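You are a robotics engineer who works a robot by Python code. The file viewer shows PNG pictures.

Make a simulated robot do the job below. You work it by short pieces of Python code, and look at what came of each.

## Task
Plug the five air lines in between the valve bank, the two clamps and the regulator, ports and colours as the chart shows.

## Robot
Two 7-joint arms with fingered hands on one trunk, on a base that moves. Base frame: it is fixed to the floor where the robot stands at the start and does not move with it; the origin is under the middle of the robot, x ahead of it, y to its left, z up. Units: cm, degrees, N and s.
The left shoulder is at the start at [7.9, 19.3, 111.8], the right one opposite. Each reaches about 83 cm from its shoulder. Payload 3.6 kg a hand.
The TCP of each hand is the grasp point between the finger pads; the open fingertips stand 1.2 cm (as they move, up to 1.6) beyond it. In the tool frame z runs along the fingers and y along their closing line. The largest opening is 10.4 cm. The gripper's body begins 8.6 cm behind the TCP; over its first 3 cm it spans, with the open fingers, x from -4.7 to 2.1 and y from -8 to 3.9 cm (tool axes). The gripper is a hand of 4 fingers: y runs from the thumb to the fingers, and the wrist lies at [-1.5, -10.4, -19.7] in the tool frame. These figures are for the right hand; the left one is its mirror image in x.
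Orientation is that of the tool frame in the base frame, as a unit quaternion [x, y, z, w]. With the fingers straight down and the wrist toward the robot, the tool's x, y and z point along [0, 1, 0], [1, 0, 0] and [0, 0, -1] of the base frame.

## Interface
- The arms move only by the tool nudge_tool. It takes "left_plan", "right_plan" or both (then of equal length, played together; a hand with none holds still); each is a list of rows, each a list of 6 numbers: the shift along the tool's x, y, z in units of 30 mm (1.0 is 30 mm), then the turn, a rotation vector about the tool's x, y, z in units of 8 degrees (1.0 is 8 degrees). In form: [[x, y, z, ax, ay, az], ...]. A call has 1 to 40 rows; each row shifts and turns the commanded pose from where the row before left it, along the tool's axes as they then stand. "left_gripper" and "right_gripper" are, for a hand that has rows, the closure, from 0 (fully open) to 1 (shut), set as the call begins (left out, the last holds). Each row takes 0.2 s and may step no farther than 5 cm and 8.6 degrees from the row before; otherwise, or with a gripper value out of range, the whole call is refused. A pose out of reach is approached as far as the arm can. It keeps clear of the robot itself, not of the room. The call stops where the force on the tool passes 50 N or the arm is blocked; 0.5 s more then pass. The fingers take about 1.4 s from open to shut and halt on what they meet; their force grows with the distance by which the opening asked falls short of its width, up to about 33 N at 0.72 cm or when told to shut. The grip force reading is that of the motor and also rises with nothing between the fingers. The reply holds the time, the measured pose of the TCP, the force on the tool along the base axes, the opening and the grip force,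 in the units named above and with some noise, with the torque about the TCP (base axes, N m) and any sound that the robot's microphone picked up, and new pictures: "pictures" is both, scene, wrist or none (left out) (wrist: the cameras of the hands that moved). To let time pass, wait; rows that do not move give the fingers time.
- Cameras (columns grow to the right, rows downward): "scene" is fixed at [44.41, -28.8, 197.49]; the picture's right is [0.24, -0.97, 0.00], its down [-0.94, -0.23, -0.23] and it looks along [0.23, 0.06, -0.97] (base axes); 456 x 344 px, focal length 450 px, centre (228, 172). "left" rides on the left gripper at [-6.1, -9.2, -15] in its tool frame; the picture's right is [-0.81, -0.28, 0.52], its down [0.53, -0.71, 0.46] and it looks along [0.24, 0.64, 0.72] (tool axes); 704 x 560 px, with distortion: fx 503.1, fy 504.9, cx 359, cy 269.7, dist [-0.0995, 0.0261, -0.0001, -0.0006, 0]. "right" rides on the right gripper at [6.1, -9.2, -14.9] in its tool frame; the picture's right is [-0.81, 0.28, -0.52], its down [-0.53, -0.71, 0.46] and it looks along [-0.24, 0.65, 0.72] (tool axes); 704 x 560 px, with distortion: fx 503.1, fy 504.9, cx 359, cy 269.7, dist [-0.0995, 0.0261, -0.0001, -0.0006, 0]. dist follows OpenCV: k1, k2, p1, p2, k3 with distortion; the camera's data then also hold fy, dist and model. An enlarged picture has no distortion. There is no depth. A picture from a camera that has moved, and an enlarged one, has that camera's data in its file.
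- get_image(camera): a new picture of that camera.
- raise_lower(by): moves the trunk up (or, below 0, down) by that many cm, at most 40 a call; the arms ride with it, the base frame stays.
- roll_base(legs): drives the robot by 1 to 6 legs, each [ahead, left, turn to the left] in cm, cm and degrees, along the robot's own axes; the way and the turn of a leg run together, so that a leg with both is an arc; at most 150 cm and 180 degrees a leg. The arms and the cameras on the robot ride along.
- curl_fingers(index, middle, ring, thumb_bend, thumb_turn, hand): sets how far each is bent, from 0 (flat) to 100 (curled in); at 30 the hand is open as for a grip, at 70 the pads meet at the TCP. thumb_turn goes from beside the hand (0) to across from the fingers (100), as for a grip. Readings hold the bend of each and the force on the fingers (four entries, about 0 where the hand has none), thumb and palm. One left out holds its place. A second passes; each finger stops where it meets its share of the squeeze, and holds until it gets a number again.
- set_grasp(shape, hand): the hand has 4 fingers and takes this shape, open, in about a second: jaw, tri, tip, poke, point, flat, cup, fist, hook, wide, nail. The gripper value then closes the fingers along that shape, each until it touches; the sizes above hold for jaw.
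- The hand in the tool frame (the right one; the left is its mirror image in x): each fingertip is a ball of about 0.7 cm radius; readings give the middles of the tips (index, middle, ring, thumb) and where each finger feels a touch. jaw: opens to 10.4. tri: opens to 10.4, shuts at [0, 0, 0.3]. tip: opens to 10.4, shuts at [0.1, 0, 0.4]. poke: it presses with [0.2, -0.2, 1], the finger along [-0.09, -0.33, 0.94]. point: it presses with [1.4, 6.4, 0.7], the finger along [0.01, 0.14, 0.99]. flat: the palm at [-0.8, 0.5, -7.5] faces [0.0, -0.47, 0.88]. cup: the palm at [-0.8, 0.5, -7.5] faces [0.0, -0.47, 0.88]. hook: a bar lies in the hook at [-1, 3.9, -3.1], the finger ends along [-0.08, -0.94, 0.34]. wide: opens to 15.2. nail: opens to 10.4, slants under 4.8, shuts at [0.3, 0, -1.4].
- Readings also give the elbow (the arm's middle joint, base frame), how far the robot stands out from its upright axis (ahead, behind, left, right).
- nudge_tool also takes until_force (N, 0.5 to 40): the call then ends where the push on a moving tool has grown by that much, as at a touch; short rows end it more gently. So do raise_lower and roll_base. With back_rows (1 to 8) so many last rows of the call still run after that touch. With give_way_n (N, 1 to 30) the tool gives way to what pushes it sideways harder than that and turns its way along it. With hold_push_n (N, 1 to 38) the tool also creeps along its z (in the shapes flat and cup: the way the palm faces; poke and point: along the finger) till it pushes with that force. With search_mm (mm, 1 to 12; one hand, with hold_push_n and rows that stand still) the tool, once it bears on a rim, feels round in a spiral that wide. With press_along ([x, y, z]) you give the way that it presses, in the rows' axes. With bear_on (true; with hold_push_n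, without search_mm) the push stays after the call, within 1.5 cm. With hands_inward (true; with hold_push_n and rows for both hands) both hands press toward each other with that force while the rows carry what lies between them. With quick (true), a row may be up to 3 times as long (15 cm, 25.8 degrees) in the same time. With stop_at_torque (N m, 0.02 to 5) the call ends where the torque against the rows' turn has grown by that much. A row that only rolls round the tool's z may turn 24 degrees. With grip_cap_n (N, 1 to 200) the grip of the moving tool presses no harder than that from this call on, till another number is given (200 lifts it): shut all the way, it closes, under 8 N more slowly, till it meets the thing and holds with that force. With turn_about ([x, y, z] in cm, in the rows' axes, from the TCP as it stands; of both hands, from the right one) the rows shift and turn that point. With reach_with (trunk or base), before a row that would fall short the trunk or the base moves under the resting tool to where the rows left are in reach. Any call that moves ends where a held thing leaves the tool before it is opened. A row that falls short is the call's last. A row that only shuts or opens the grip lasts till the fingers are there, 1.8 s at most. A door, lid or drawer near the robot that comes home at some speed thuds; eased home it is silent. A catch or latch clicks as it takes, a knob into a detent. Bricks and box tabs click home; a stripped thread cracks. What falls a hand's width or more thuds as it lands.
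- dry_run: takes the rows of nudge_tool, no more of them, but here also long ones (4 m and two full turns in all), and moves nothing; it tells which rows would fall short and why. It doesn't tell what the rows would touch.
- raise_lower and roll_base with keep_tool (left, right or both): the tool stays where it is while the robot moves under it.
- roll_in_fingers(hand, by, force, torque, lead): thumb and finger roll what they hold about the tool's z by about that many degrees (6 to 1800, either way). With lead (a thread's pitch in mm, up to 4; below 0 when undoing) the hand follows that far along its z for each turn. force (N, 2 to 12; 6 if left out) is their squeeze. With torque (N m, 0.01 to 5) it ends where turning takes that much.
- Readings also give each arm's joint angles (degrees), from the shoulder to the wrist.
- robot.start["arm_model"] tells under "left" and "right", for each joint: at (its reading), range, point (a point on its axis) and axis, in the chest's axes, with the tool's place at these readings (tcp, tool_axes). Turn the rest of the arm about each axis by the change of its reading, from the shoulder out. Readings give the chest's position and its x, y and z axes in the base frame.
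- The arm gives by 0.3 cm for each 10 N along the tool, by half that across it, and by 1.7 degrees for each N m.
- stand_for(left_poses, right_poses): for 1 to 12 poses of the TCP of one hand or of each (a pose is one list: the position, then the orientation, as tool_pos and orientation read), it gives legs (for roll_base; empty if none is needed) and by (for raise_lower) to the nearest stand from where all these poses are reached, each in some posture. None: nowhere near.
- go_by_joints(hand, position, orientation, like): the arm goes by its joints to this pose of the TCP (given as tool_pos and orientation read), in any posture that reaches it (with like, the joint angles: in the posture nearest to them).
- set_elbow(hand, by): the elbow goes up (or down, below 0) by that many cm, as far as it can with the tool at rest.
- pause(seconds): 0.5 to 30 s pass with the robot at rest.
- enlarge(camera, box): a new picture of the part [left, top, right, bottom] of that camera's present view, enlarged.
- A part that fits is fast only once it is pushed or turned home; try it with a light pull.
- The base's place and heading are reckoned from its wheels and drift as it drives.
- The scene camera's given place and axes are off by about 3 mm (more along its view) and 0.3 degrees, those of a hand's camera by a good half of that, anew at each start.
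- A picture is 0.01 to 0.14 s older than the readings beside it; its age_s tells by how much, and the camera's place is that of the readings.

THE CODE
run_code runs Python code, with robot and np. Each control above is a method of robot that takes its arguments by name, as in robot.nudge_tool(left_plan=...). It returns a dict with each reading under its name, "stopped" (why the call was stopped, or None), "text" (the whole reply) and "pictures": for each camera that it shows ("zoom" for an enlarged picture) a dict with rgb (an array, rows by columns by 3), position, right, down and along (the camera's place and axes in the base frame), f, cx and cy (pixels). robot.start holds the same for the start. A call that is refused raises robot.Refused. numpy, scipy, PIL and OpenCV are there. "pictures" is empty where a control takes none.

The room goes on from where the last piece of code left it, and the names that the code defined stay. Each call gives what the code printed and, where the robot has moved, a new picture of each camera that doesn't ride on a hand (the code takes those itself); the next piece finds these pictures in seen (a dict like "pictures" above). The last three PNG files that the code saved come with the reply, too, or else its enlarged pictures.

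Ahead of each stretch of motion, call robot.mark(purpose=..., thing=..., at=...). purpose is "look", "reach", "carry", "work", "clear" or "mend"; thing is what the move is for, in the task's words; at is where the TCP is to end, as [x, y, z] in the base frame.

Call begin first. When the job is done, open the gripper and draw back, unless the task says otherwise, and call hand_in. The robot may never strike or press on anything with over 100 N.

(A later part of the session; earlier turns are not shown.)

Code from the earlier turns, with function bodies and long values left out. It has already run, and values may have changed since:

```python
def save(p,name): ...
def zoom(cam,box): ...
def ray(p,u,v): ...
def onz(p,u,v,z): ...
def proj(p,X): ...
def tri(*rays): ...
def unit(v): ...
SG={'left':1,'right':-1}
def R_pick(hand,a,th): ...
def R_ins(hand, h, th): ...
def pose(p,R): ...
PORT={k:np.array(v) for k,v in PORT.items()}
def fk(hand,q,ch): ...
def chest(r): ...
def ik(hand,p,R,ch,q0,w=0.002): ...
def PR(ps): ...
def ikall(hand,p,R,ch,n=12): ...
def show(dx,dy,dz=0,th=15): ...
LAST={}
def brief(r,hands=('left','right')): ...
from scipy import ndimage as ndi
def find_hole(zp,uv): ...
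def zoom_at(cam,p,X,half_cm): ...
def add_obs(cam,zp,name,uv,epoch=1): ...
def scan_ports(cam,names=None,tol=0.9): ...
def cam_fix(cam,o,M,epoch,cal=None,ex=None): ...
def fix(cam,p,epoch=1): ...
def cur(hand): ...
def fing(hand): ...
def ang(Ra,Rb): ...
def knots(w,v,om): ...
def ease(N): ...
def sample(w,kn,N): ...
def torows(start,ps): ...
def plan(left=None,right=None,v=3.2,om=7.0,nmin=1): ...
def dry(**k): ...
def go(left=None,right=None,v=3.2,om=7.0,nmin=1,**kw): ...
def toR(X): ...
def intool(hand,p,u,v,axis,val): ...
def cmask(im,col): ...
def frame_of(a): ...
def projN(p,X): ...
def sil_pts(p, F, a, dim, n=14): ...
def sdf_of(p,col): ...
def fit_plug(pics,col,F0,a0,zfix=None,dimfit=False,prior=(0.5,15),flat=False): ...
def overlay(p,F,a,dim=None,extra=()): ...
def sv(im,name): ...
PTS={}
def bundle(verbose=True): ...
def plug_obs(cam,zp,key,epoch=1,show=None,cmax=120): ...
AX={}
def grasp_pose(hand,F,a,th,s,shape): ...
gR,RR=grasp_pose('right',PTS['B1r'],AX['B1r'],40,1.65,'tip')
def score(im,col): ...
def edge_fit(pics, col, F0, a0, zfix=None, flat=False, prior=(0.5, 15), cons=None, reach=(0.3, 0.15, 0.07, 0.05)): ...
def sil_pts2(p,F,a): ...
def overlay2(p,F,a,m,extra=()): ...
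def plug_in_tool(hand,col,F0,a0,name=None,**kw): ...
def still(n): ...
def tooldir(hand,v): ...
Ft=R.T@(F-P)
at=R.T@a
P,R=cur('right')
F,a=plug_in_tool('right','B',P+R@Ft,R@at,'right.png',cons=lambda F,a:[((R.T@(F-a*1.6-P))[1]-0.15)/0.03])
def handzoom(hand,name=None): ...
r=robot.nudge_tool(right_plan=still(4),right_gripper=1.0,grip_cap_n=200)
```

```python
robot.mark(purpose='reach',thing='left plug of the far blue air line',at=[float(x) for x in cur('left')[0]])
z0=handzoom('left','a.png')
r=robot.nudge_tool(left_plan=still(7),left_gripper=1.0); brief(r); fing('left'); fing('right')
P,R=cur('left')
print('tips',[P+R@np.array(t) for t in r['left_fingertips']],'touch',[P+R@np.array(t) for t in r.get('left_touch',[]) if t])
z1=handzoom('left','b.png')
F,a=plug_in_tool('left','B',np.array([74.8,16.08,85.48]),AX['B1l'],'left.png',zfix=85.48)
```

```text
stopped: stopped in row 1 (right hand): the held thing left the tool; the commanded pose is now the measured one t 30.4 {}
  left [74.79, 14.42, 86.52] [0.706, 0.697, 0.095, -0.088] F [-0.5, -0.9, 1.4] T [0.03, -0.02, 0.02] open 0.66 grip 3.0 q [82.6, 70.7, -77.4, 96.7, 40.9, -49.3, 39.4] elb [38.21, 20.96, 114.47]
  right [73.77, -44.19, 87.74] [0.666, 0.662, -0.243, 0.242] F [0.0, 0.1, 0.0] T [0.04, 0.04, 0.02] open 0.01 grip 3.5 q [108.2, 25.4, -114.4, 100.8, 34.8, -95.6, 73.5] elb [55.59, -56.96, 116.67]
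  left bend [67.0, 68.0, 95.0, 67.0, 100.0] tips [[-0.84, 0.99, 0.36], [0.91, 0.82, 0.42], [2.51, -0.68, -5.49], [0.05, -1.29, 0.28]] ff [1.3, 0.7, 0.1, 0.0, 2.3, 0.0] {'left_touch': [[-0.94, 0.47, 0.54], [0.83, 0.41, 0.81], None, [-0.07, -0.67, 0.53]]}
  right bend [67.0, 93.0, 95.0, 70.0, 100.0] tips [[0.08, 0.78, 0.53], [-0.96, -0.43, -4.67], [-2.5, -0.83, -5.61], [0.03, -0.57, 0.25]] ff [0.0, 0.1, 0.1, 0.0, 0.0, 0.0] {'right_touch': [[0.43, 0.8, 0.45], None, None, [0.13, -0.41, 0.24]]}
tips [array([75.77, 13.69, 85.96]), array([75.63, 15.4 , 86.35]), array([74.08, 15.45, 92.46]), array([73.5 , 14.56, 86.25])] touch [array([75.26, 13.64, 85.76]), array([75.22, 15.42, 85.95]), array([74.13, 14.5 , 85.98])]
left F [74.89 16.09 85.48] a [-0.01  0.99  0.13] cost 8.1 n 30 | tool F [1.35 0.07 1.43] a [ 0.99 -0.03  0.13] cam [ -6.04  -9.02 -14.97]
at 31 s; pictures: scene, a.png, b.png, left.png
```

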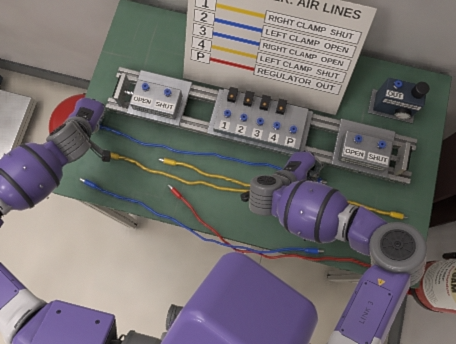

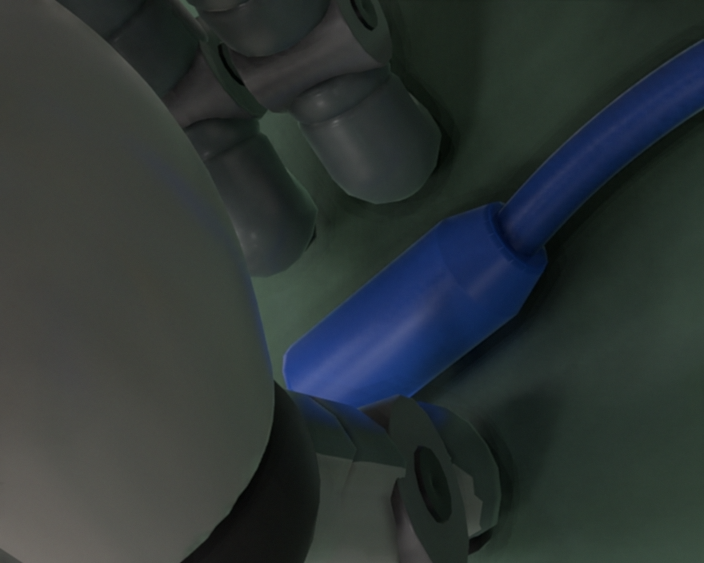

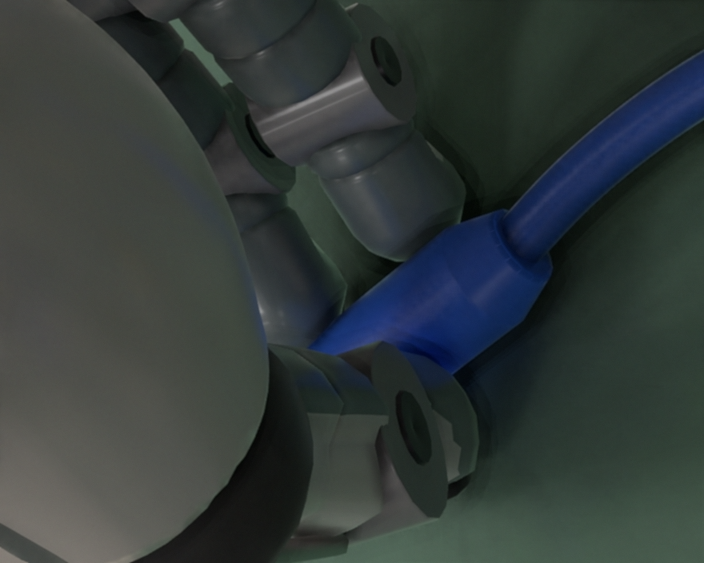

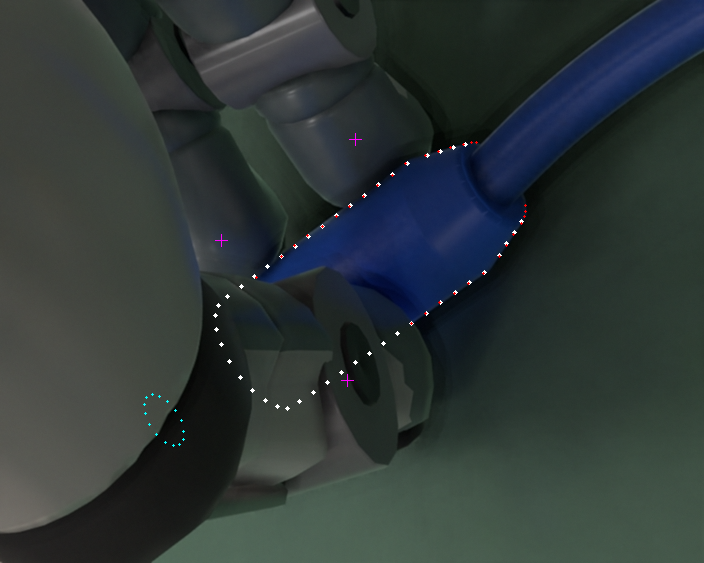

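```python
p=robot.get_image(camera='right')['pictures']['right']; save(p,'right.png')
z=handzoom('right','a.png')
r=robot.pause(seconds=0.5); brief(r); fing('left')
```

```text
stopped: None t 31.3 {}
  left [74.78, 14.41, 86.56] [0.706, 0.697, 0.095, -0.088] F [0.9, -0.4, 0.8] T [-0.02, 0.0, 0.01] open 0.47 grip 4.6 q [82.6, 70.7, -77.4, 96.7, 41.0, -49.4, 39.4] elb [38.31, 20.67, 114.75]
  right [73.77, -44.21, 87.75] [0.666, 0.662, -0.243, 0.242] F [-0.1, 0.2, 1.1] T [0.0, 0.03, 0.0] open 0.01 grip 33.4 q [108.2, 25.4, -114.4, 100.8, 34.8, -95.6, 73.5] elb [55.59, -56.96, 116.67]
  left bend [67.0, 68.0, 97.0, 68.0, 100.0] tips [[-0.84, 0.99, 0.36], [0.91, 0.82, 0.42], [2.51, -0.68, -5.84], [0.14, -1.08, 0.36]] ff [3.4, 1.3, 0.0, 0.0, 5.2, 0.1] {'left_touch': [[-0.86, 0.54, 0.65], [0.8, 0.59, 0.71], None, [-0.11, -0.69, 0.53]]}
at 31 s; pictures: scene, right.png, a.png
```

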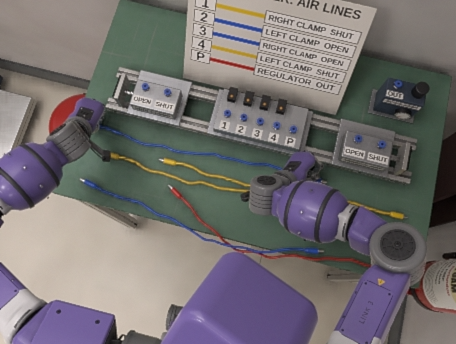

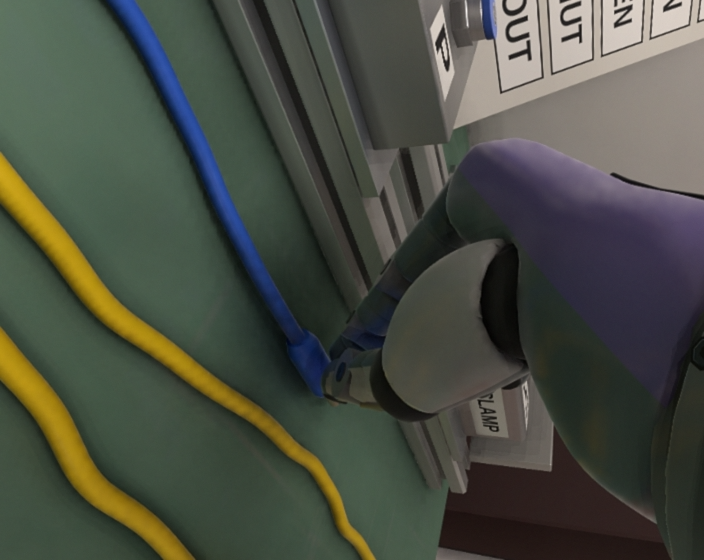

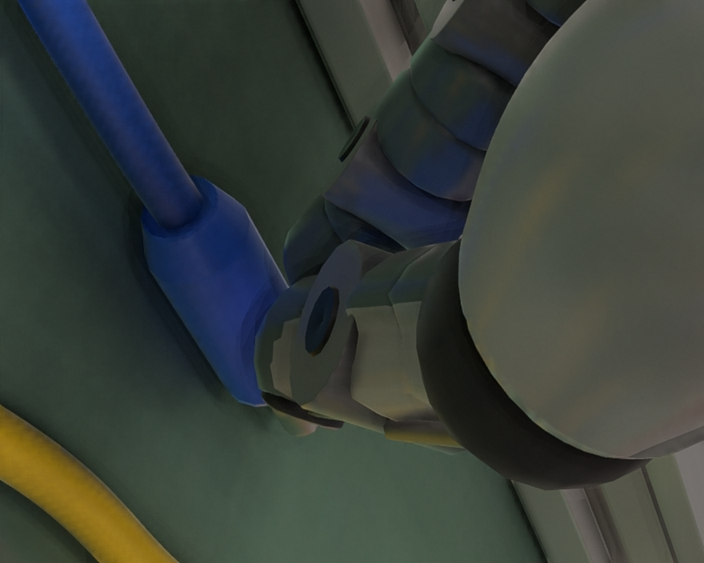

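```python
TH=30
robot.mark(purpose='mend',thing='both plugs of the far blue air line',at=[float(x) for x in gR])
r=robot.nudge_tool(left_plan=still(2),left_gripper=0.76); brief(r,('left',))
RL=R_pick('left',AX['B1l'],TH); RR=R_pick('right',AX['B1r'],TH)
PLc,_=cur('left'); PRc,_=cur('right')
r=go(left=[(PLc+[0,0,1.5],cur('left')[1]),(PLc+[-0.5,0,5],RL)],right=[(PRc+[-1.0,0,4.2],RR)],v=1.5)
r=robot.set_grasp(shape='nail',hand='right'); brief(r,('right',)); fing('right')
r=robot.set_grasp(shape='nail',hand='left'); brief(r,('left',)); fing('left')
for h,k in(('left','B1l'),('right','B1r')):
    F,a=plug_in_tool(h,'B',PTS[k],AX[k],h+'.png',zfix=85.42,flat=True,reach=(0.6,0.3,0.15,0.07,0.05)); print(np.degrees(np.arctan2(a[1],a[0])))
    plug_in_tool(h,'B',F,a,flat=True)
```

```text
stopped: None t 32.8 {}
  left [74.78, 14.43, 86.49] [0.706, 0.697, 0.095, -0.088] F [0.2, 0.4, 1.0] T [0.01, 0.0, -0.05] open 2.56 grip 0.1 q [82.6, 70.7, -77.5, 96.6, 40.9, -49.3, 39.4] elb [38.4, 20.78, 114.38]
stopped: None t 34.6 {}
  left [74.33, 14.6, 91.62] [0.688, 0.678, 0.184, -0.182] F [0.5, 0.3, 0.1] T [0.02, -0.02, 0.0] open 2.42 grip 0.0 q [86.5, 69.4, -76.9, 105.5, 30.4, -68.0, 38.9] elb [39.52, 20.57, 114.83]
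  right [72.68, -44.05, 91.95] [0.685, 0.681, -0.184, 0.181] F [-0.6, 0.7, -0.1] T [0.0, -0.01, 0.02] open 0.01 grip 32.7 q [111.9, 34.3, -108.0, 111.0, 38.7, -93.1, 73.8] elb [53.98, -61.34, 118.74]
   left err [0.05 0.17 0.13] 0.11 rows 7
   right err [-0.1   0.15  0.01] 0.29 rows 7
stopped: None t 35.5 {}
  right [72.69, -44.05, 91.92] [0.685, 0.68, -0.186, 0.182] F [0.5, -0.2, 0.2] T [-0.01, -0.02, 0.02] open 9.58 grip 0.1 q [111.9, 34.3, -108.1, 110.9, 38.7, -93.1, 73.8] elb [53.98, -61.34, 118.74]
  right bend [32.0, 93.0, 97.0, 36.0, 99.0] tips [[0.02, 5.61, 0.27], [-0.84, -0.43, -4.76], [-2.53, -0.64, -5.75], [-0.06, -5.43, 0.22]] ff [0.0, 0.0, 0.0, 0.0, 0.0, 0.1] {'right_touch': [[0.43, 0.8, 0.45], None, None, [0.13, -0.41, 0.24]]}
stopped: None t 36.4 {}
  left [74.33, 14.62, 91.59] [0.688, 0.678, 0.184, -0.182] F [0.2, -0.3, -0.6] T [0.0, 0.01, 0.01] open 9.75 grip 0.1 q [86.5, 69.4, -76.9, 105.4, 30.5, -68.0, 38.9] elb [39.67, 20.31, 114.9]
  left bend [31.0, 91.0, 95.0, 34.0, 97.0] tips [[-0.14, 5.7, 0.31], [0.92, -0.32, -4.35], [2.54, -0.69, -5.57], [-0.03, -5.83, 0.15]] ff [0.1, 0.0, 0.0, 0.1, 0.0, 0.1] {'left_touch': [[-0.86, 0.54, 0.65], [0.8, 0.59, 0.71], None, [-0.11, -0.69, 0.53]]}
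left F [74.94 16.12 85.42] a [0.05 1.   0.  ] cost 6.5 n 51 | tool F [-1.78  0.59  6.1 ] a [0.87 0.04 0.5 ] cam [ -6.06  -8.94 -14.84]
87.10168028204694
left F [74.96 16.15 85.38] a [0.05 1.   0.  ] cost 5.1 n 51 | tool F [-1.77  0.61  6.14] a [0.87 0.04 0.5 ] cam [ -6.06  -8.94 -14.84]
right F [ 74.07 -45.98  85.42] a [-0. -1. -0.] cost 22.7 n 50 | tool F [1.6  1.42 6.59] a [-0.86  0.01  0.5 ] cam [  6.44  -9.34 -14.9 ]
-90.00815178297981
right F [ 74.22 -46.19  85.19] a [-0. -1. -0.] cost 7.3 n 52 | tool F [1.53 1.57 6.9 ] a [-0.86  0.01  0.5 ] cam [  6.44  -9.34 -14.9 ]
at 36 s; pictures: scene, left.png, right.png
```

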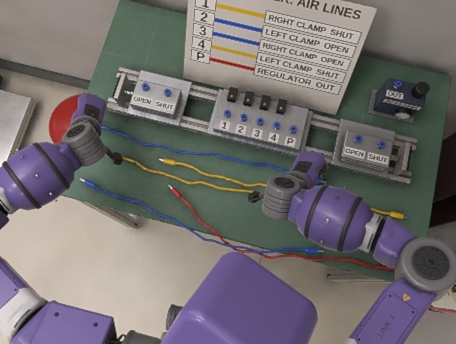

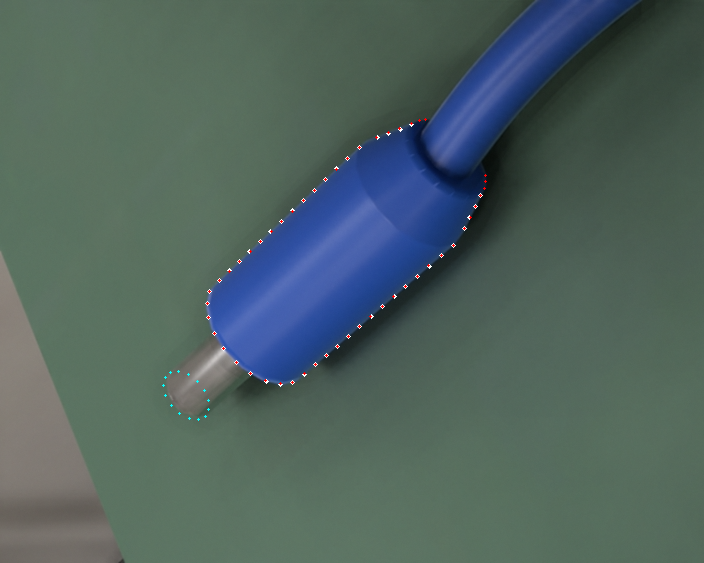

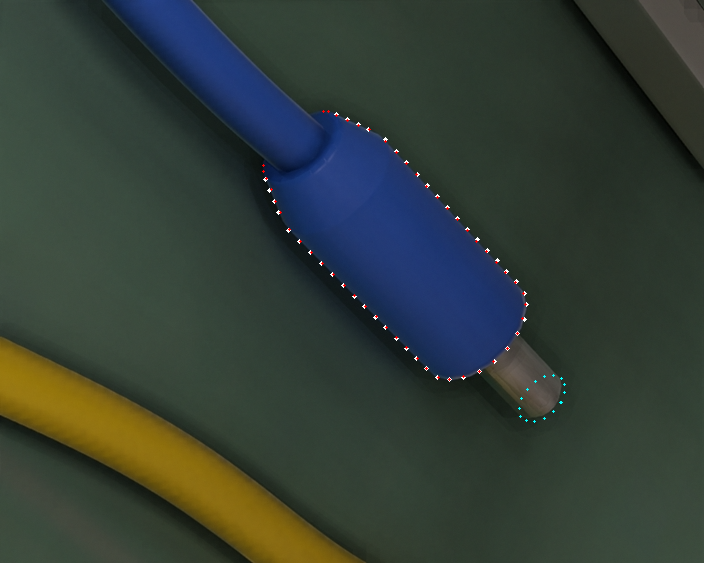

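```python
NOW={'left':(np.array([74.95,16.13,85.42]),unit([0.05,1,0])),'right':(np.array([74.12,-46.05,85.42]),unit([0,-1,0]))}
def nail_pose(hand,F,a,th,s,c):
    R=R_pick(hand,a,th); G=F-unit([a[0],a[1],0])*s
    return G-R@np.array(c),R
tg={h:nail_pose(h,*NOW[h],TH,1.65,[-0.3*SG[h],0,-0.8]) for h in NOW}
r=go(left=[(tg['left'][0]+[0,0,4.5],tg['left'][1])],right=[(tg['right'][0]+[-0.4,0,5],tg['right'][1])],nmin=6,left_gripper=0.76,right_gripper=0.76); fing('left'); fing('right')
print(tg)
a_=handzoom('left','a.png'); b_=handzoom('right','b.png')
```

```text
stopped: None t 38.2 {}
  left [74.91, 15.04, 89.25] [0.7, 0.666, 0.186, -0.18] F [-0.1, 0.0, 0.3] T [-0.04, -0.01, 0.02] open 2.8 grip 0.1 q [84.3, 68.6, -77.7, 102.1, 28.8, -63.1, 38.3] elb [39.65, 20.61, 114.44]
  right [73.83, -45.09, 89.82] [0.683, 0.684, -0.181, 0.185] F [-0.1, 0.0, -0.5] T [-0.01, -0.01, -0.01] open 3.06 grip 0.1 q [110.5, 34.7, -110.2, 107.8, 36.1, -88.8, 73.6] elb [53.52, -61.87, 118.09]
   left err [ 0.01 -0.1  -0.13] 0.25 rows 6
   right err [ 0.11 -0.03 -0.06] 0.33 rows 6
  left bend [71.0, 93.0, 95.0, 50.0, 100.0] tips [[-0.21, 2.04, -1.31], [0.81, -0.22, -4.69], [2.54, -0.69, -5.57], [-0.3, -2.23, -1.57]] ff [0.0, 0.0, 0.1, 0.1, 0.0, 0.0] {'left_touch': [[-0.86, 0.54, 0.65], [0.8, 0.59, 0.71], None, [-0.11, -0.69, 0.53]]}
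  right bend [71.0, 93.0, 95.0, 47.0, 100.0] tips [[0.24, 1.97, -1.44], [-0.84, -0.43, -4.76], [-2.5, -0.68, -5.46], [0.15, -2.43, -1.42]] ff [0.1, 0.0, 0.1, 0.0, 0.1, 0.1] {'right_touch': [[0.43, 0.8, 0.45], None, None, [0.13, -0.41, 0.24]]}
{'left': (array([74.9 , 15.14, 84.88]), array([[ 0.04,  1.  ,  0.02],
       [ 0.86, -0.05,  0.5 ],
       [ 0.5 , -0.  , -0.87]])), 'right': (array([ 74.12, -45.06,  84.88]), array([[-0.  ,  1.  ,  0.  ],
       [ 0.87,  0.  , -0.5 ],
       [-0.5 ,  0.  , -0.87]]))}
at 38 s; pictures: scene, a.png, b.png
```

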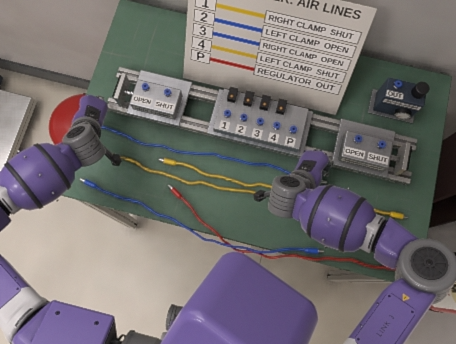

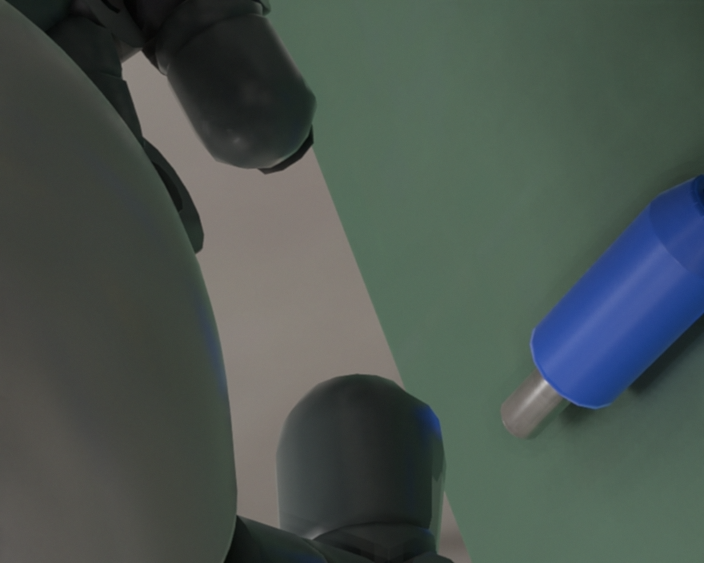

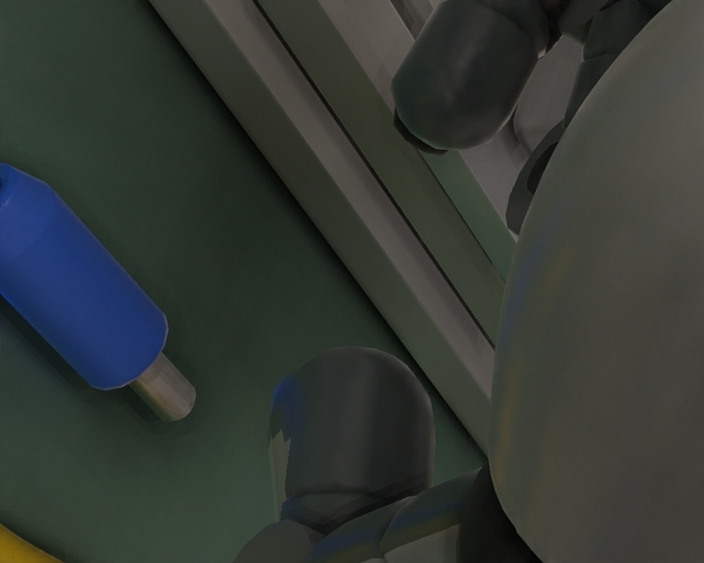

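```python
def nail_pose(hand,F,a,th,s,hz):
    R=R_pick(hand,a,th); G=F-unit([a[0],a[1],0])*s; G=np.array([G[0],G[1],84.8+hz])
    return G-R@np.array([-0.22*SG[hand],-0.1,-1.42]),R
tg={h:nail_pose(h,*NOW[h],TH,1.75,1.15) for h in NOW}
r=go(left=[tg['left']],right=[(tg['right'][0]+[0,0,2],tg['right'][1]),tg['right']],v=1.2,left_gripper=0.79,right_gripper=0.79); fing('left'); fing('right')
r=robot.nudge_tool(left_plan=still(5),right_plan=still(5),hold_push_n=3); brief(r); fing('left'); fing('right')
def wtips(h):
    P,R=cur(h); T=LAST[h+'_fingertips']; print(' ',h,'index',P+R@np.array(T[0]),'thumb',P+R@np.array(T[3]),'touch',[P+R@np.array(t) for t in LAST.get(h+'_touch',[]) if t])
def brief(r,hands=('left','right')):
    for k in('left_touch','right_touch'): LAST.pop(k,None)
    LAST.update({k:v for k,v in r.items() if k not in('pictures','text')})
    print('stopped:',r['stopped'],'t',r.get('clock'),[l for l in r['text'].split('\n') if any(w in l for w in('sound','heard','click','thud','search','felt','sank'))])
    for h in hands:
        if h+'_tool_pos' in r: print(' ',h,r[h+'_tool_pos'],r[h+'_orientation'],'F',r[h+'_contact_force'],r.get(h+'_mean force',''),'T',r[h+'_torque'],'open',r[h+'_opening'],'grip',r[h+'_finger_force'],'q',r[h+'_joint angles'],'elb',r[h+'_elbow'])
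brief(r); wtips('left'); wtips('right')
for h in NOW: plug_in_tool(h,'B',*NOW[h],h+'.png',zfix=85.42,flat=True)
```

```text
stopped: None t 40.3 {}
  left [74.74, 15.43, 84.97] [0.696, 0.669, 0.191, -0.175] F [-1.1, 0.8, 2.3] T [-0.1, -0.11, 0.05] open 2.15 grip 0.1 q [79.4, 66.2, -78.4, 97.6, 23.1, -58.4, 42.7] elb [40.11, 19.63, 112.77]
  right [73.94, -45.06, 85.86] [0.689, 0.679, -0.163, 0.193] F [-16.6, -1.9, 24.3] T [0.45, -1.46, 0.16] open 1.92 grip 0.1 q [106.1, 33.2, -112.8, 104.2, 30.1, -85.4, 78.1] elb [53.68, -60.79, 115.69]
   left err [-0.27  0.15  0.14] 0.8 rows 8
   right err [-0.28  0.14  1.03] 2.69 rows 8
  left bend [72.0, 93.0, 95.0, 50.0, 100.0] tips [[-0.21, 1.78, -1.3], [0.84, -0.45, -4.64], [2.49, -0.66, -5.54], [-0.21, -1.93, -1.57]] ff [2.7, 0.1, 0.0, 0.0, 0.0, 0.2] {'left_touch': [[-0.93, 4.82, -3.95], None, None, None]}
  right bend [73.0, 93.0, 95.0, 50.0, 100.0] tips [[0.32, 1.5, -1.42], [-0.84, -0.43, -4.76], [-2.5, -0.68, -5.46], [0.31, -1.78, -1.46]] ff [29.6, 0.0, 0.1, 0.0, 0.0, 0.0] {'right_touch': [[0.38, 4.49, -2.6], None, None, None]}
stopped: None t 41.8 {}
  left [74.71, 15.55, 84.96] [0.697, 0.669, 0.191, -0.173] F [-1.1, 3.6, 3.7] T [-0.18, -0.18, 0.08] open 2.12 grip 0.0 q [79.2, 66.2, -78.3, 97.4, 22.9, -58.1, 42.9] elb [39.78, 19.71, 112.56]
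  right [73.69, -44.85, 85.95] [0.688, 0.68, -0.175, 0.185] F [-15.2, -4.4, 8.0] T [0.19, -0.7, 0.03] open 2.18 grip 0.1 q [106.4, 32.7, -112.1, 103.9, 32.3, -86.2, 76.8] elb [54.0, -60.83, 115.8]
  left bend [72.0, 93.0, 95.0, 50.0, 100.0] tips [[-0.21, 1.78, -1.3], [0.84, -0.45, -4.64], [2.49, -0.66, -5.54], [-0.21, -1.93, -1.57]] ff [4.1, 0.0, 0.0, 0.0, 0.0, 0.0] {'left_touch': [[-0.85, 4.81, -4.03], None, None, None]}
  right bend [72.0, 93.0, 95.0, 50.0, 100.0] tips [[0.37, 1.78, -1.5], [-0.84, -0.43, -4.76], [-2.5, -0.68, -5.46], [0.31, -1.78, -1.46]] ff [17.5, 0.1, 0.1, 0.0, 0.1, 0.0] {'right_touch': [[0.48, 4.68, -2.45], None, None, None]}
stopped: None t 41.8 []
  left [74.71, 15.55, 84.96] [0.697, 0.669, 0.191, -0.173] F [-1.1, 3.6, 3.7] [-0.72, 2.09, 3.37] T [-0.18, -0.18, 0.08] open 2.12 grip 0.0 q [79.2, 66.2, -78.3, 97.4, 22.9, -58.1, 42.9] elb [39.78, 19.71, 112.56]
  right [73.69, -44.85, 85.95] [0.688, 0.68, -0.175, 0.185] F [-15.2, -4.4, 8.0] [-14.64, -5.12, 11.48] T [0.19, -0.7, 0.03] open 2.18 grip 0.1 q [106.4, 32.7, -112.1, 103.9, 32.3, -86.2, 76.8] elb [54.0, -60.83, 115.8]
  left index [76.44 14.64 86.01] thumb [72.72 14.67 86.19] touch [array([79.35, 12.6 , 88.1 ])]
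  right index [ 75.46 -43.8   87.1 ] thumb [ 71.9  -43.85  87.04] touch [array([ 78.35, -43.26,  87.92])]
left F [74.88 16.14 85.42] a [0.05 1.   0.  ] cost 11.7 n 43 | tool F [ 0.75  0.15 -0.1 ] a [0.87 0.   0.5 ] cam [ -6.11  -8.94 -14.86]
right F [ 74.11 -46.2   85.42] a [-0. -1. -0.] cost 12.4 n 39 | tool F [-0.91  0.42  1.13] a [-0.87  0.    0.49] cam [  6.29  -9.23 -14.96]
at 42 s; pictures: scene, left.png, right.png
```

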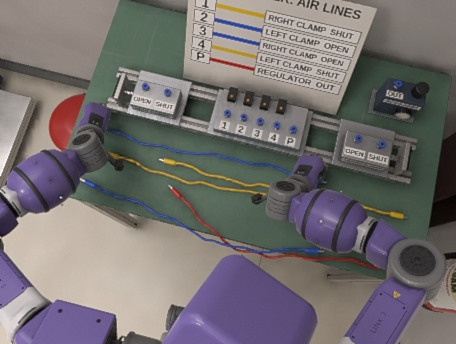

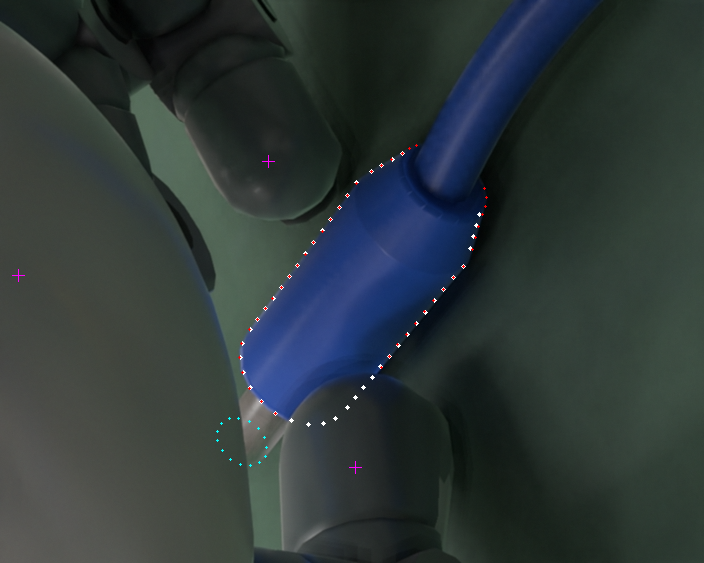

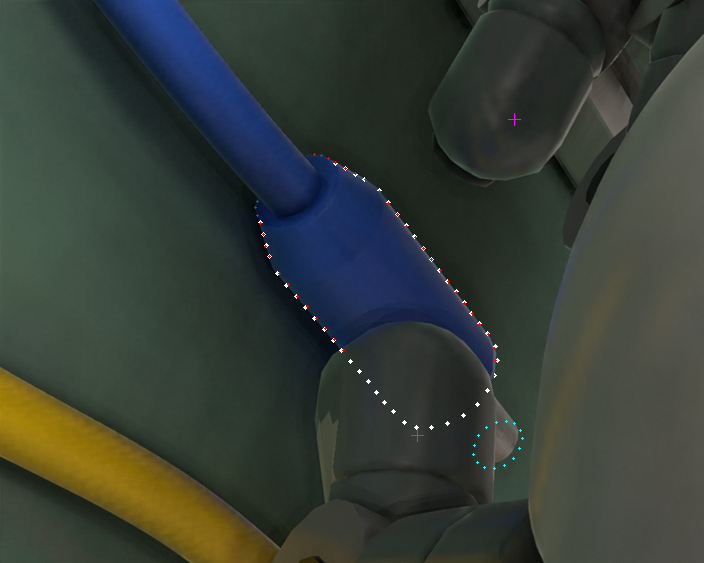

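```python
def shift(hand,d,n=1):
    P,R=cur(hand); return [[float(x) for x in np.r_[R.T@np.array(d,float)/3/n,0,0,0]] for _ in range(n)]
r=robot.nudge_tool(left_plan=shift('left',[-0.5,0,0.1],2),right_plan=shift('right',[-0.65,0,0.1],2)); brief(r); fing('left'); fing('right'); wtips('left'); wtips('right')
for h in NOW: plug_in_tool(h,'B',*NOW[h],h+'.png',zfix=85.42,flat=True)
```

```text
stopped: None t 42.7 []
  left [74.37, 15.47, 84.89] [0.698, 0.668, 0.19, -0.175] F [-0.7, 1.7, 1.1]  T [-0.07, -0.03, 0.08] open 2.14 grip 0.1 q [78.9, 67.0, -78.3, 98.7, 22.8, -58.5, 43.1] elb [39.24, 20.11, 112.8]
  right [73.37, -44.72, 85.83] [0.685, 0.682, -0.18, 0.183] F [-6.8, -1.2, 3.1]  T [0.04, -0.31, 0.03] open 2.54 grip 0.0 q [106.4, 32.9, -112.1, 104.8, 32.5, -86.8, 76.6] elb [53.74, -60.93, 115.87]
  left bend [72.0, 93.0, 95.0, 50.0, 100.0] tips [[-0.3, 1.73, -1.42], [0.84, -0.45, -4.64], [2.49, -0.66, -5.54], [-0.21, -1.93, -1.57]] ff [2.4, 0.0, 0.1, 0.0, 0.0, 0.0] {'left_touch': [[-0.91, 5.19, -3.97], None, None, None]}
  right bend [70.0, 93.0, 95.0, 50.0, 100.0] tips [[0.2, 2.23, -1.28], [-0.84, -0.43, -4.76], [-2.5, -0.68, -5.46], [0.33, -1.88, -1.47]] ff [7.4, 0.1, 0.0, 0.0, 0.1, 0.0] {'right_touch': [[0.31, 4.97, -2.43], None, None, None]}
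  left index [76.04 14.42 85.99] thumb [72.39 14.6  86.13] touch [array([79.4 , 12.46, 87.93])]
  right index [ 75.6  -43.92  86.85] thumb [ 71.49 -43.7   86.93] touch [array([ 78.33, -43.26,  87.81])]
left F [75.05 16.14 85.42] a [0.05 1.   0.  ] cost 16.6 n 51 | tool F [ 0.86  0.65 -0.11] a [ 0.87 -0.    0.5 ] cam [ -6.01  -8.92 -14.85]
right F [ 74.19 -46.19  85.42] a [-0. -1. -0.] cost 16.6 n 42 | tool F [-1.06  0.82  1.09] a [-0.87 -0.    0.5 ] cam [  6.19  -9.17 -14.99]
at 43 s; pictures: scene, left.png, right.png
```

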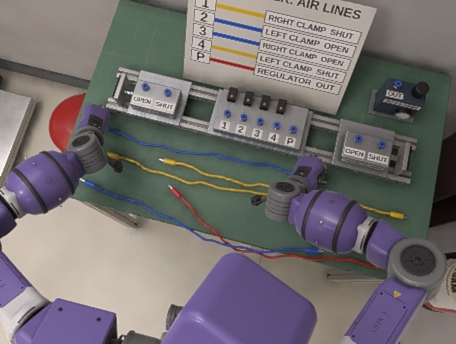

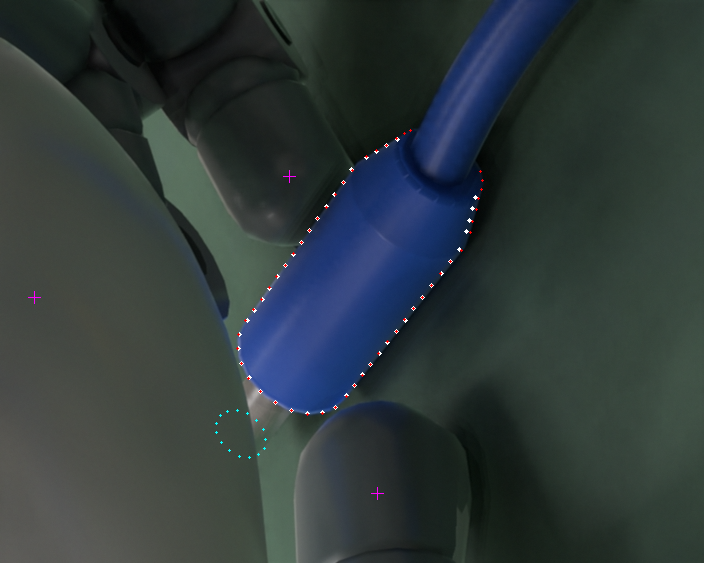

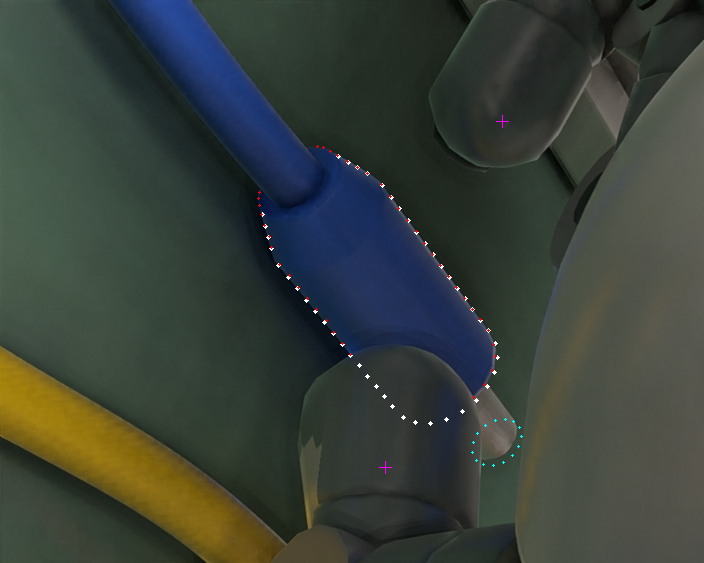

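```python
def steps(hand,ds):
    P,R=cur(hand); return [[float(x) for x in np.r_[R.T@np.array(d,float)/3,0,0,0]] for d in ds]
r=robot.nudge_tool(left_plan=steps('left',[(-.15,0,0),(-.15,0,-.1),(-.1,0,-.1),(-.1,0,-.1)]),right_plan=steps('right',[(-.3,0,-.1),(-.15,0,-.35),(-.1,0,-.3),(-.25,0,-.25)]),until_force=10); brief(r); fing('left'); fing('right'); wtips('left'); wtips('right')
for h in NOW: plug_in_tool(h,'B',NOW[h][0]-[0.4,0,0],NOW[h][1],h+'.png',zfix=85.42,flat=True,reach=(0.6,0.3,0.15,0.07,0.05))
```

```text
stopped: None t 44.0 []
  left [74.0, 15.44, 84.78] [0.698, 0.667, 0.191, -0.176] F [1.1, 1.8, 3.1]  T [-0.08, -0.06, 0.02] open 2.35 grip 0.1 q [78.3, 67.4, -78.4, 99.6, 22.1, -58.7, 43.8] elb [39.14, 20.24, 112.73]
  right [72.81, -44.46, 85.11] [0.685, 0.682, -0.182, 0.18] F [-0.5, 0.9, 5.8]  T [0.05, 0.06, 0.0] open 2.22 grip 0.0 q [105.2, 32.6, -112.2, 104.9, 31.8, -87.2, 77.4] elb [53.71, -60.75, 115.12]
  left bend [72.0, 93.0, 95.0, 50.0, 100.0] tips [[-0.23, 1.88, -1.47], [0.84, -0.45, -4.64], [2.49, -0.66, -5.54], [-0.21, -1.93, -1.57]] ff [3.1, 0.0, 0.0, 0.0, 1.1, 0.1] {'left_touch': [[-0.58, 1.47, -0.61], None, None, [-0.86, -1.45, -0.79]]}
  right bend [72.0, 93.0, 95.0, 50.0, 100.0] tips [[0.18, 1.76, -1.33], [-0.84, -0.43, -4.76], [-2.5, -0.68, -5.46], [0.21, -1.66, -1.64]] ff [0.6, 0.1, 0.1, 0.0, 0.1, 0.1] {'right_touch': [[0.4, 5.6, -3.7], None, None, None]}
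  left index [75.82 14.42 85.95] thumb [72.01 14.56 86.02] touch [array([75.43, 14.56, 85.03]), array([72.49, 14.37, 85.02])]
  right index [ 74.58 -43.65  86.17] thumb [ 71.16 -43.46  86.43] touch [array([ 78.43, -42.31,  88.12])]
left F [74.72 16.21 85.42] a [0.03 1.   0.  ] cost 16.4 n 47 | tool F [ 1.02  0.69 -0.14] a [ 0.87 -0.01  0.5 ] cam [ -6.02  -9.13 -14.79]
right F [ 73.48 -46.08  85.42] a [-0.03 -1.    0.  ] cost 10.4 n 32 | tool F [-1.56  0.68  0.53] a [-0.87 -0.02  0.49] cam [  6.26  -9.33 -14.82]
at 44 s; pictures: scene, left.png, right.png
```

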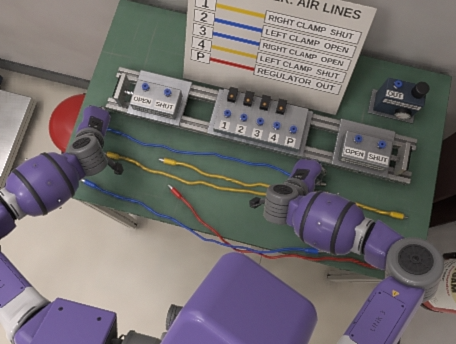

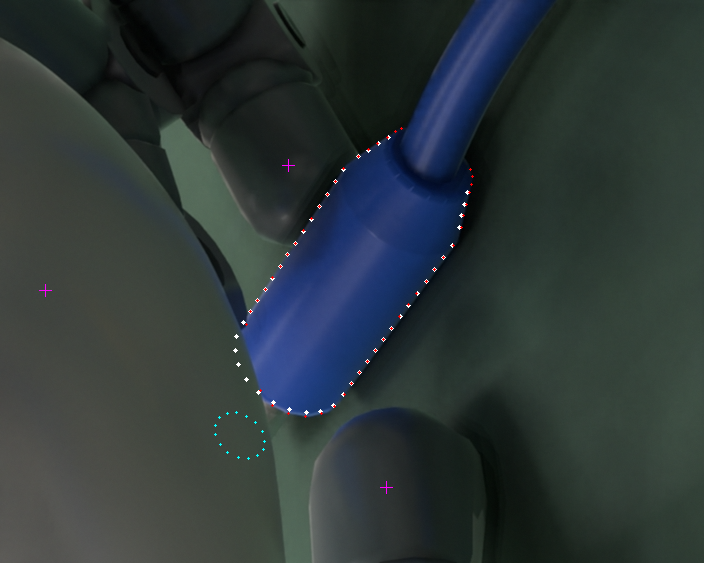

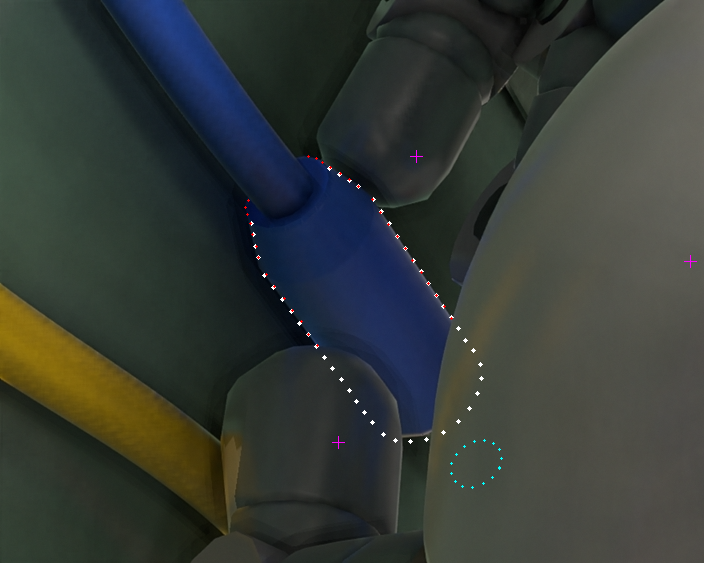

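```python
r=robot.nudge_tool(right_plan=steps('right',[(0.05,-.2,.25),(0.1,-.4,0),(0.05,-.3,-.1),(0,0,-.25),(0,0,-.2)]),right_gripper=0.84,until_force=6); brief(r,('right',)); fing('right'); wtips('right')
plug_in_tool('right','B',NOW['right'][0]-[0.7,0,0],NOW['right'][1],'right.png',zfix=85.5,flat=True,reach=(0.6,0.3,0.15,0.07,0.05))
```

```text
stopped: stopped in row 5 (right hand): the force on the tool changed by as much as was asked; the commanded pose now lies on the row's line, as far along as the tool got t 45.9 []
  right [72.94, -45.42, 85.09] [0.685, 0.682, -0.183, 0.18] F [-0.3, 1.3, 3.5]  T [0.04, 0.05, 0.02] open 1.66 grip 0.1 q [105.2, 34.1, -112.0, 105.2, 31.5, -86.4, 76.5] elb [53.01, -61.29, 115.25]
  right bend [72.0, 93.0, 95.0, 50.0, 100.0] tips [[0.25, 1.6, -1.33], [-0.84, -0.43, -4.76], [-2.48, -0.67, -5.63], [0.29, -1.63, -1.42]] ff [1.0, 0.0, 0.0, 0.0, 0.0, 0.1] {'right_touch': [[0.37, 5.5, -3.61], None, None, None]}
  right index [ 74.55 -44.55  86.12] thumb [ 71.32 -44.46  86.18] touch [array([ 78.46, -43.34,  88.02])]
right F [ 73.16 -46.45  85.5 ] a [-0.02 -1.   -0.  ] cost 11.5 n 38 | tool F [-1.1   0.22  0.16] a [-0.87 -0.01  0.5 ] cam [  6.21  -9.36 -15.02]
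at 46 s; pictures: scene, right.png
```

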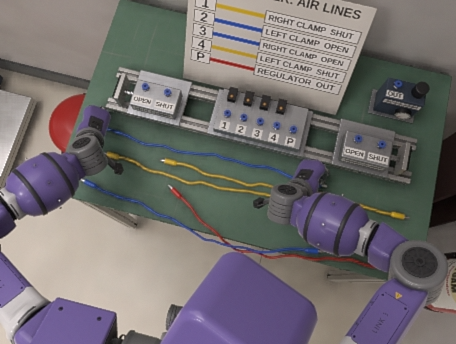

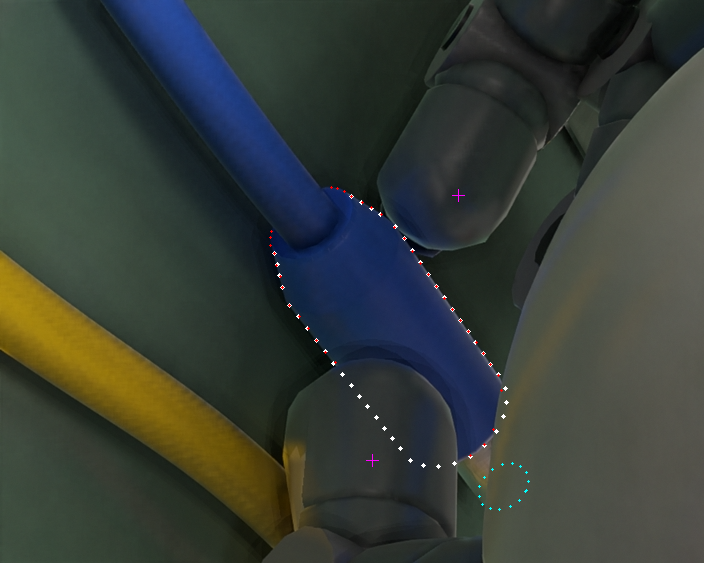

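```python
robot.mark(purpose='reach',thing='both plugs of the far blue air line',at=[float(x) for x in cur('right')[0]])
r=robot.nudge_tool(left_plan=still(9),right_plan=still(9),left_gripper=1.0,right_gripper=1.0,grip_cap_n=5,hold_push_n=3); brief(r); fing('left'); fing('right'); wtips('left'); wtips('right')
INH={}
def meas_held(h,col,name=None,F0=None,a0=None):
    P,R=cur(h); T=np.array(LAST[h+'_fingertips']); mid=(T[0]+T[3])/2
    if F0 is None: F0,a0=P+R@INH[h][0],R@INH[h][1]
    def cons(F,a):
        Ft,at=R.T@(F-P),R.T@a; G=Ft+at*((mid-Ft)@at); return [(G[1]-mid[1])/0.08]
    F,a=plug_in_tool(h,col,F0,a0,name,cons=cons,reach=(0.5,0.3,0.15,0.07,0.05))
    Ft,at=R.T@(F-P),R.T@a; s=(Ft-mid)@at; INH[h]=(Ft,at)
    print('   s',round(s,2),'axis minus tip middle',Ft-at*s-mid,'theta',round(np.degrees(np.arctan2(at[2],abs(at[0]))),1),'side',round(np.degrees(np.arcsin(at[1])),1))
for h,F0 in(('left',[74.0,16.2,85.7]),('right',[73.0,-46.4,85.7])): meas_held(h,'B',h+'.png',np.array(F0),NOW[h][1])
```

```text
stopped: None t 49.0 []
  left [73.99, 15.33, 84.69] [0.698, 0.668, 0.192, -0.175] F [0.9, 0.7, 3.7] [0.32, 0.41, 4.23] T [-0.04, 0.01, 0.03] open 0.83 grip 5.6 q [78.3, 67.5, -78.1, 99.6, 22.0, -58.6, 43.9] elb [39.17, 20.22, 112.68]
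  right [72.84, -45.58, 84.95] [0.685, 0.681, -0.183, 0.179] F [0.5, 0.3, 2.3] [-0.22, 0.03, 3.44] T [0.02, 0.02, 0.02] open 0.85 grip 4.8 q [104.9, 34.2, -112.0, 105.1, 31.3, -86.4, 76.5] elb [53.36, -61.48, 115.2]
  left bend [74.0, 99.0, 100.0, 50.0, 100.0] tips [[-0.5, 1.06, -1.37], [0.85, -0.31, -5.7], [2.49, -0.49, -6.34], [-0.3, -1.3, -1.48]] ff [7.3, 0.0, 0.1, 0.0, 4.4, 0.0] {'left_touch': [[-0.53, 0.51, -1.02], None, None, [-0.17, -0.81, -1.31]]}
  right bend [74.0, 100.0, 100.0, 50.0, 100.0] tips [[0.29, 1.01, -1.44], [-0.89, -0.31, -5.68], [-2.49, -0.63, -6.44], [0.21, -1.29, -1.47]] ff [4.4, 0.0, 0.0, 0.0, 4.2, 0.0] {'right_touch': [[0.16, 0.5, -1.01], None, None, [0.12, -0.74, -0.93]]}
  left index [74.98 14.16 85.64] thumb [72.63 14.39 85.8 ] touch [array([74.45, 14.34, 85.31]), array([73.13, 14.57, 85.73])]
  right index [ 73.86 -44.62  86.05] thumb [ 71.56 -44.66  86.13] touch [array([ 73.35, -44.94,  85.75]), array([ 72.11, -45.01,  85.7 ])]
left F [73.96 15.74 85.52] a [ 0.03  1.   -0.01] cost 8.9 n 39 | tool F [ 0.77 -0.04 -0.52] a [ 0.86 -0.02  0.51] cam [ -5.94  -9.   -14.94]
   s 1.47 axis minus tip middle [-0.09  0.12  0.16] theta 30.7 side -1.3
right F [ 72.84 -46.09  85.42] a [ 0.03 -1.   -0.05] cost 20.1 n 36 | tool F [-0.68 -0.   -0.15] a [-0.84  0.04  0.54] cam [  6.37  -9.25 -14.87]
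   s 1.49 axis minus tip middle [0.32 0.08 0.5 ] theta 32.7 side 2.1
at 49 s; pictures: scene, left.png, right.png
```

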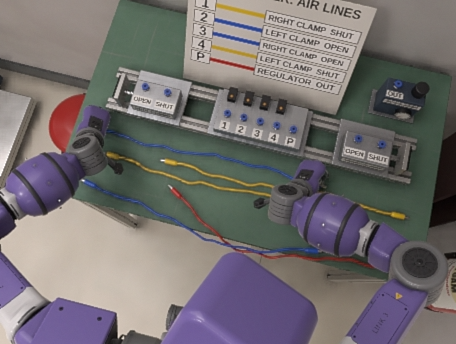

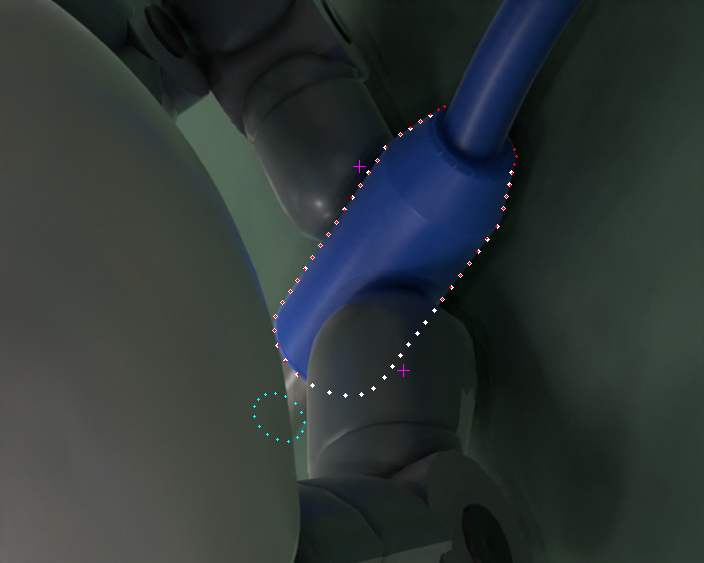

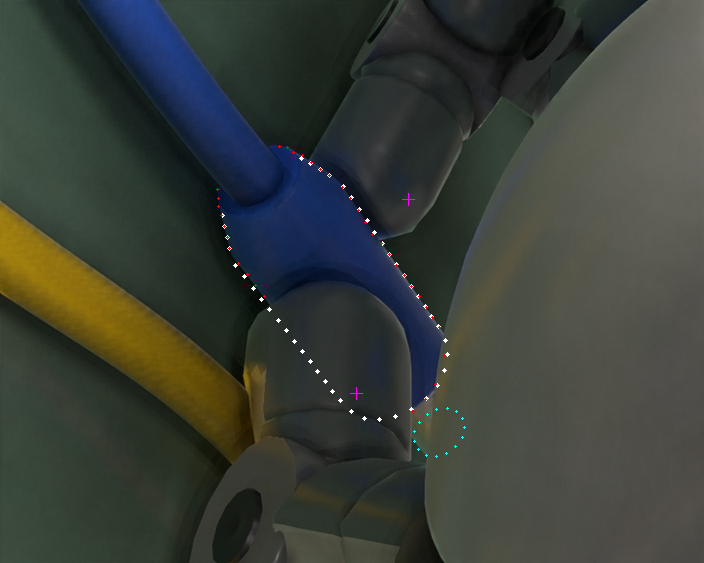

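```python
p=fix('right',robot.get_image(camera='right')['pictures']['right']); save(p,'right.png')
m=cmask(p['rgb'],'Y'); lab,n=ndi.label(m)
for i in range(1,n+1):
    yy,xx=np.nonzero(lab==i)
    if len(yy)<300: continue
    W=np.array([onz(p,u+.5,v+.5,85.3) for u,v in list(zip(xx,yy))[::15]])
    print(i,[(y,round(W[np.abs(W[:,1]-y)<.5,0].mean(),1)) for y in range(-60,-28,2) if (np.abs(W[:,1]-y)<.5).any()])
```

```text
1 [(-44, np.float64(71.0)), (-42, np.float64(70.6)), (-40, np.float64(70.2)), (-38, np.float64(69.9)), (-36, np.float64(69.6)), (-34, np.float64(69.7)), (-32, np.float64(69.9))]
2 [(-44, np.float64(65.9)), (-42, np.float64(66.0)), (-40, np.float64(66.3)), (-38, np.float64(66.4)), (-36, np.float64(67.0)), (-34, np.float64(67.6))]
3 [(-58, np.float64(70.4)), (-56, np.float64(70.3)), (-54, np.float64(70.4)), (-52, np.float64(70.4))]
at 49 s; pictures: right.png
```

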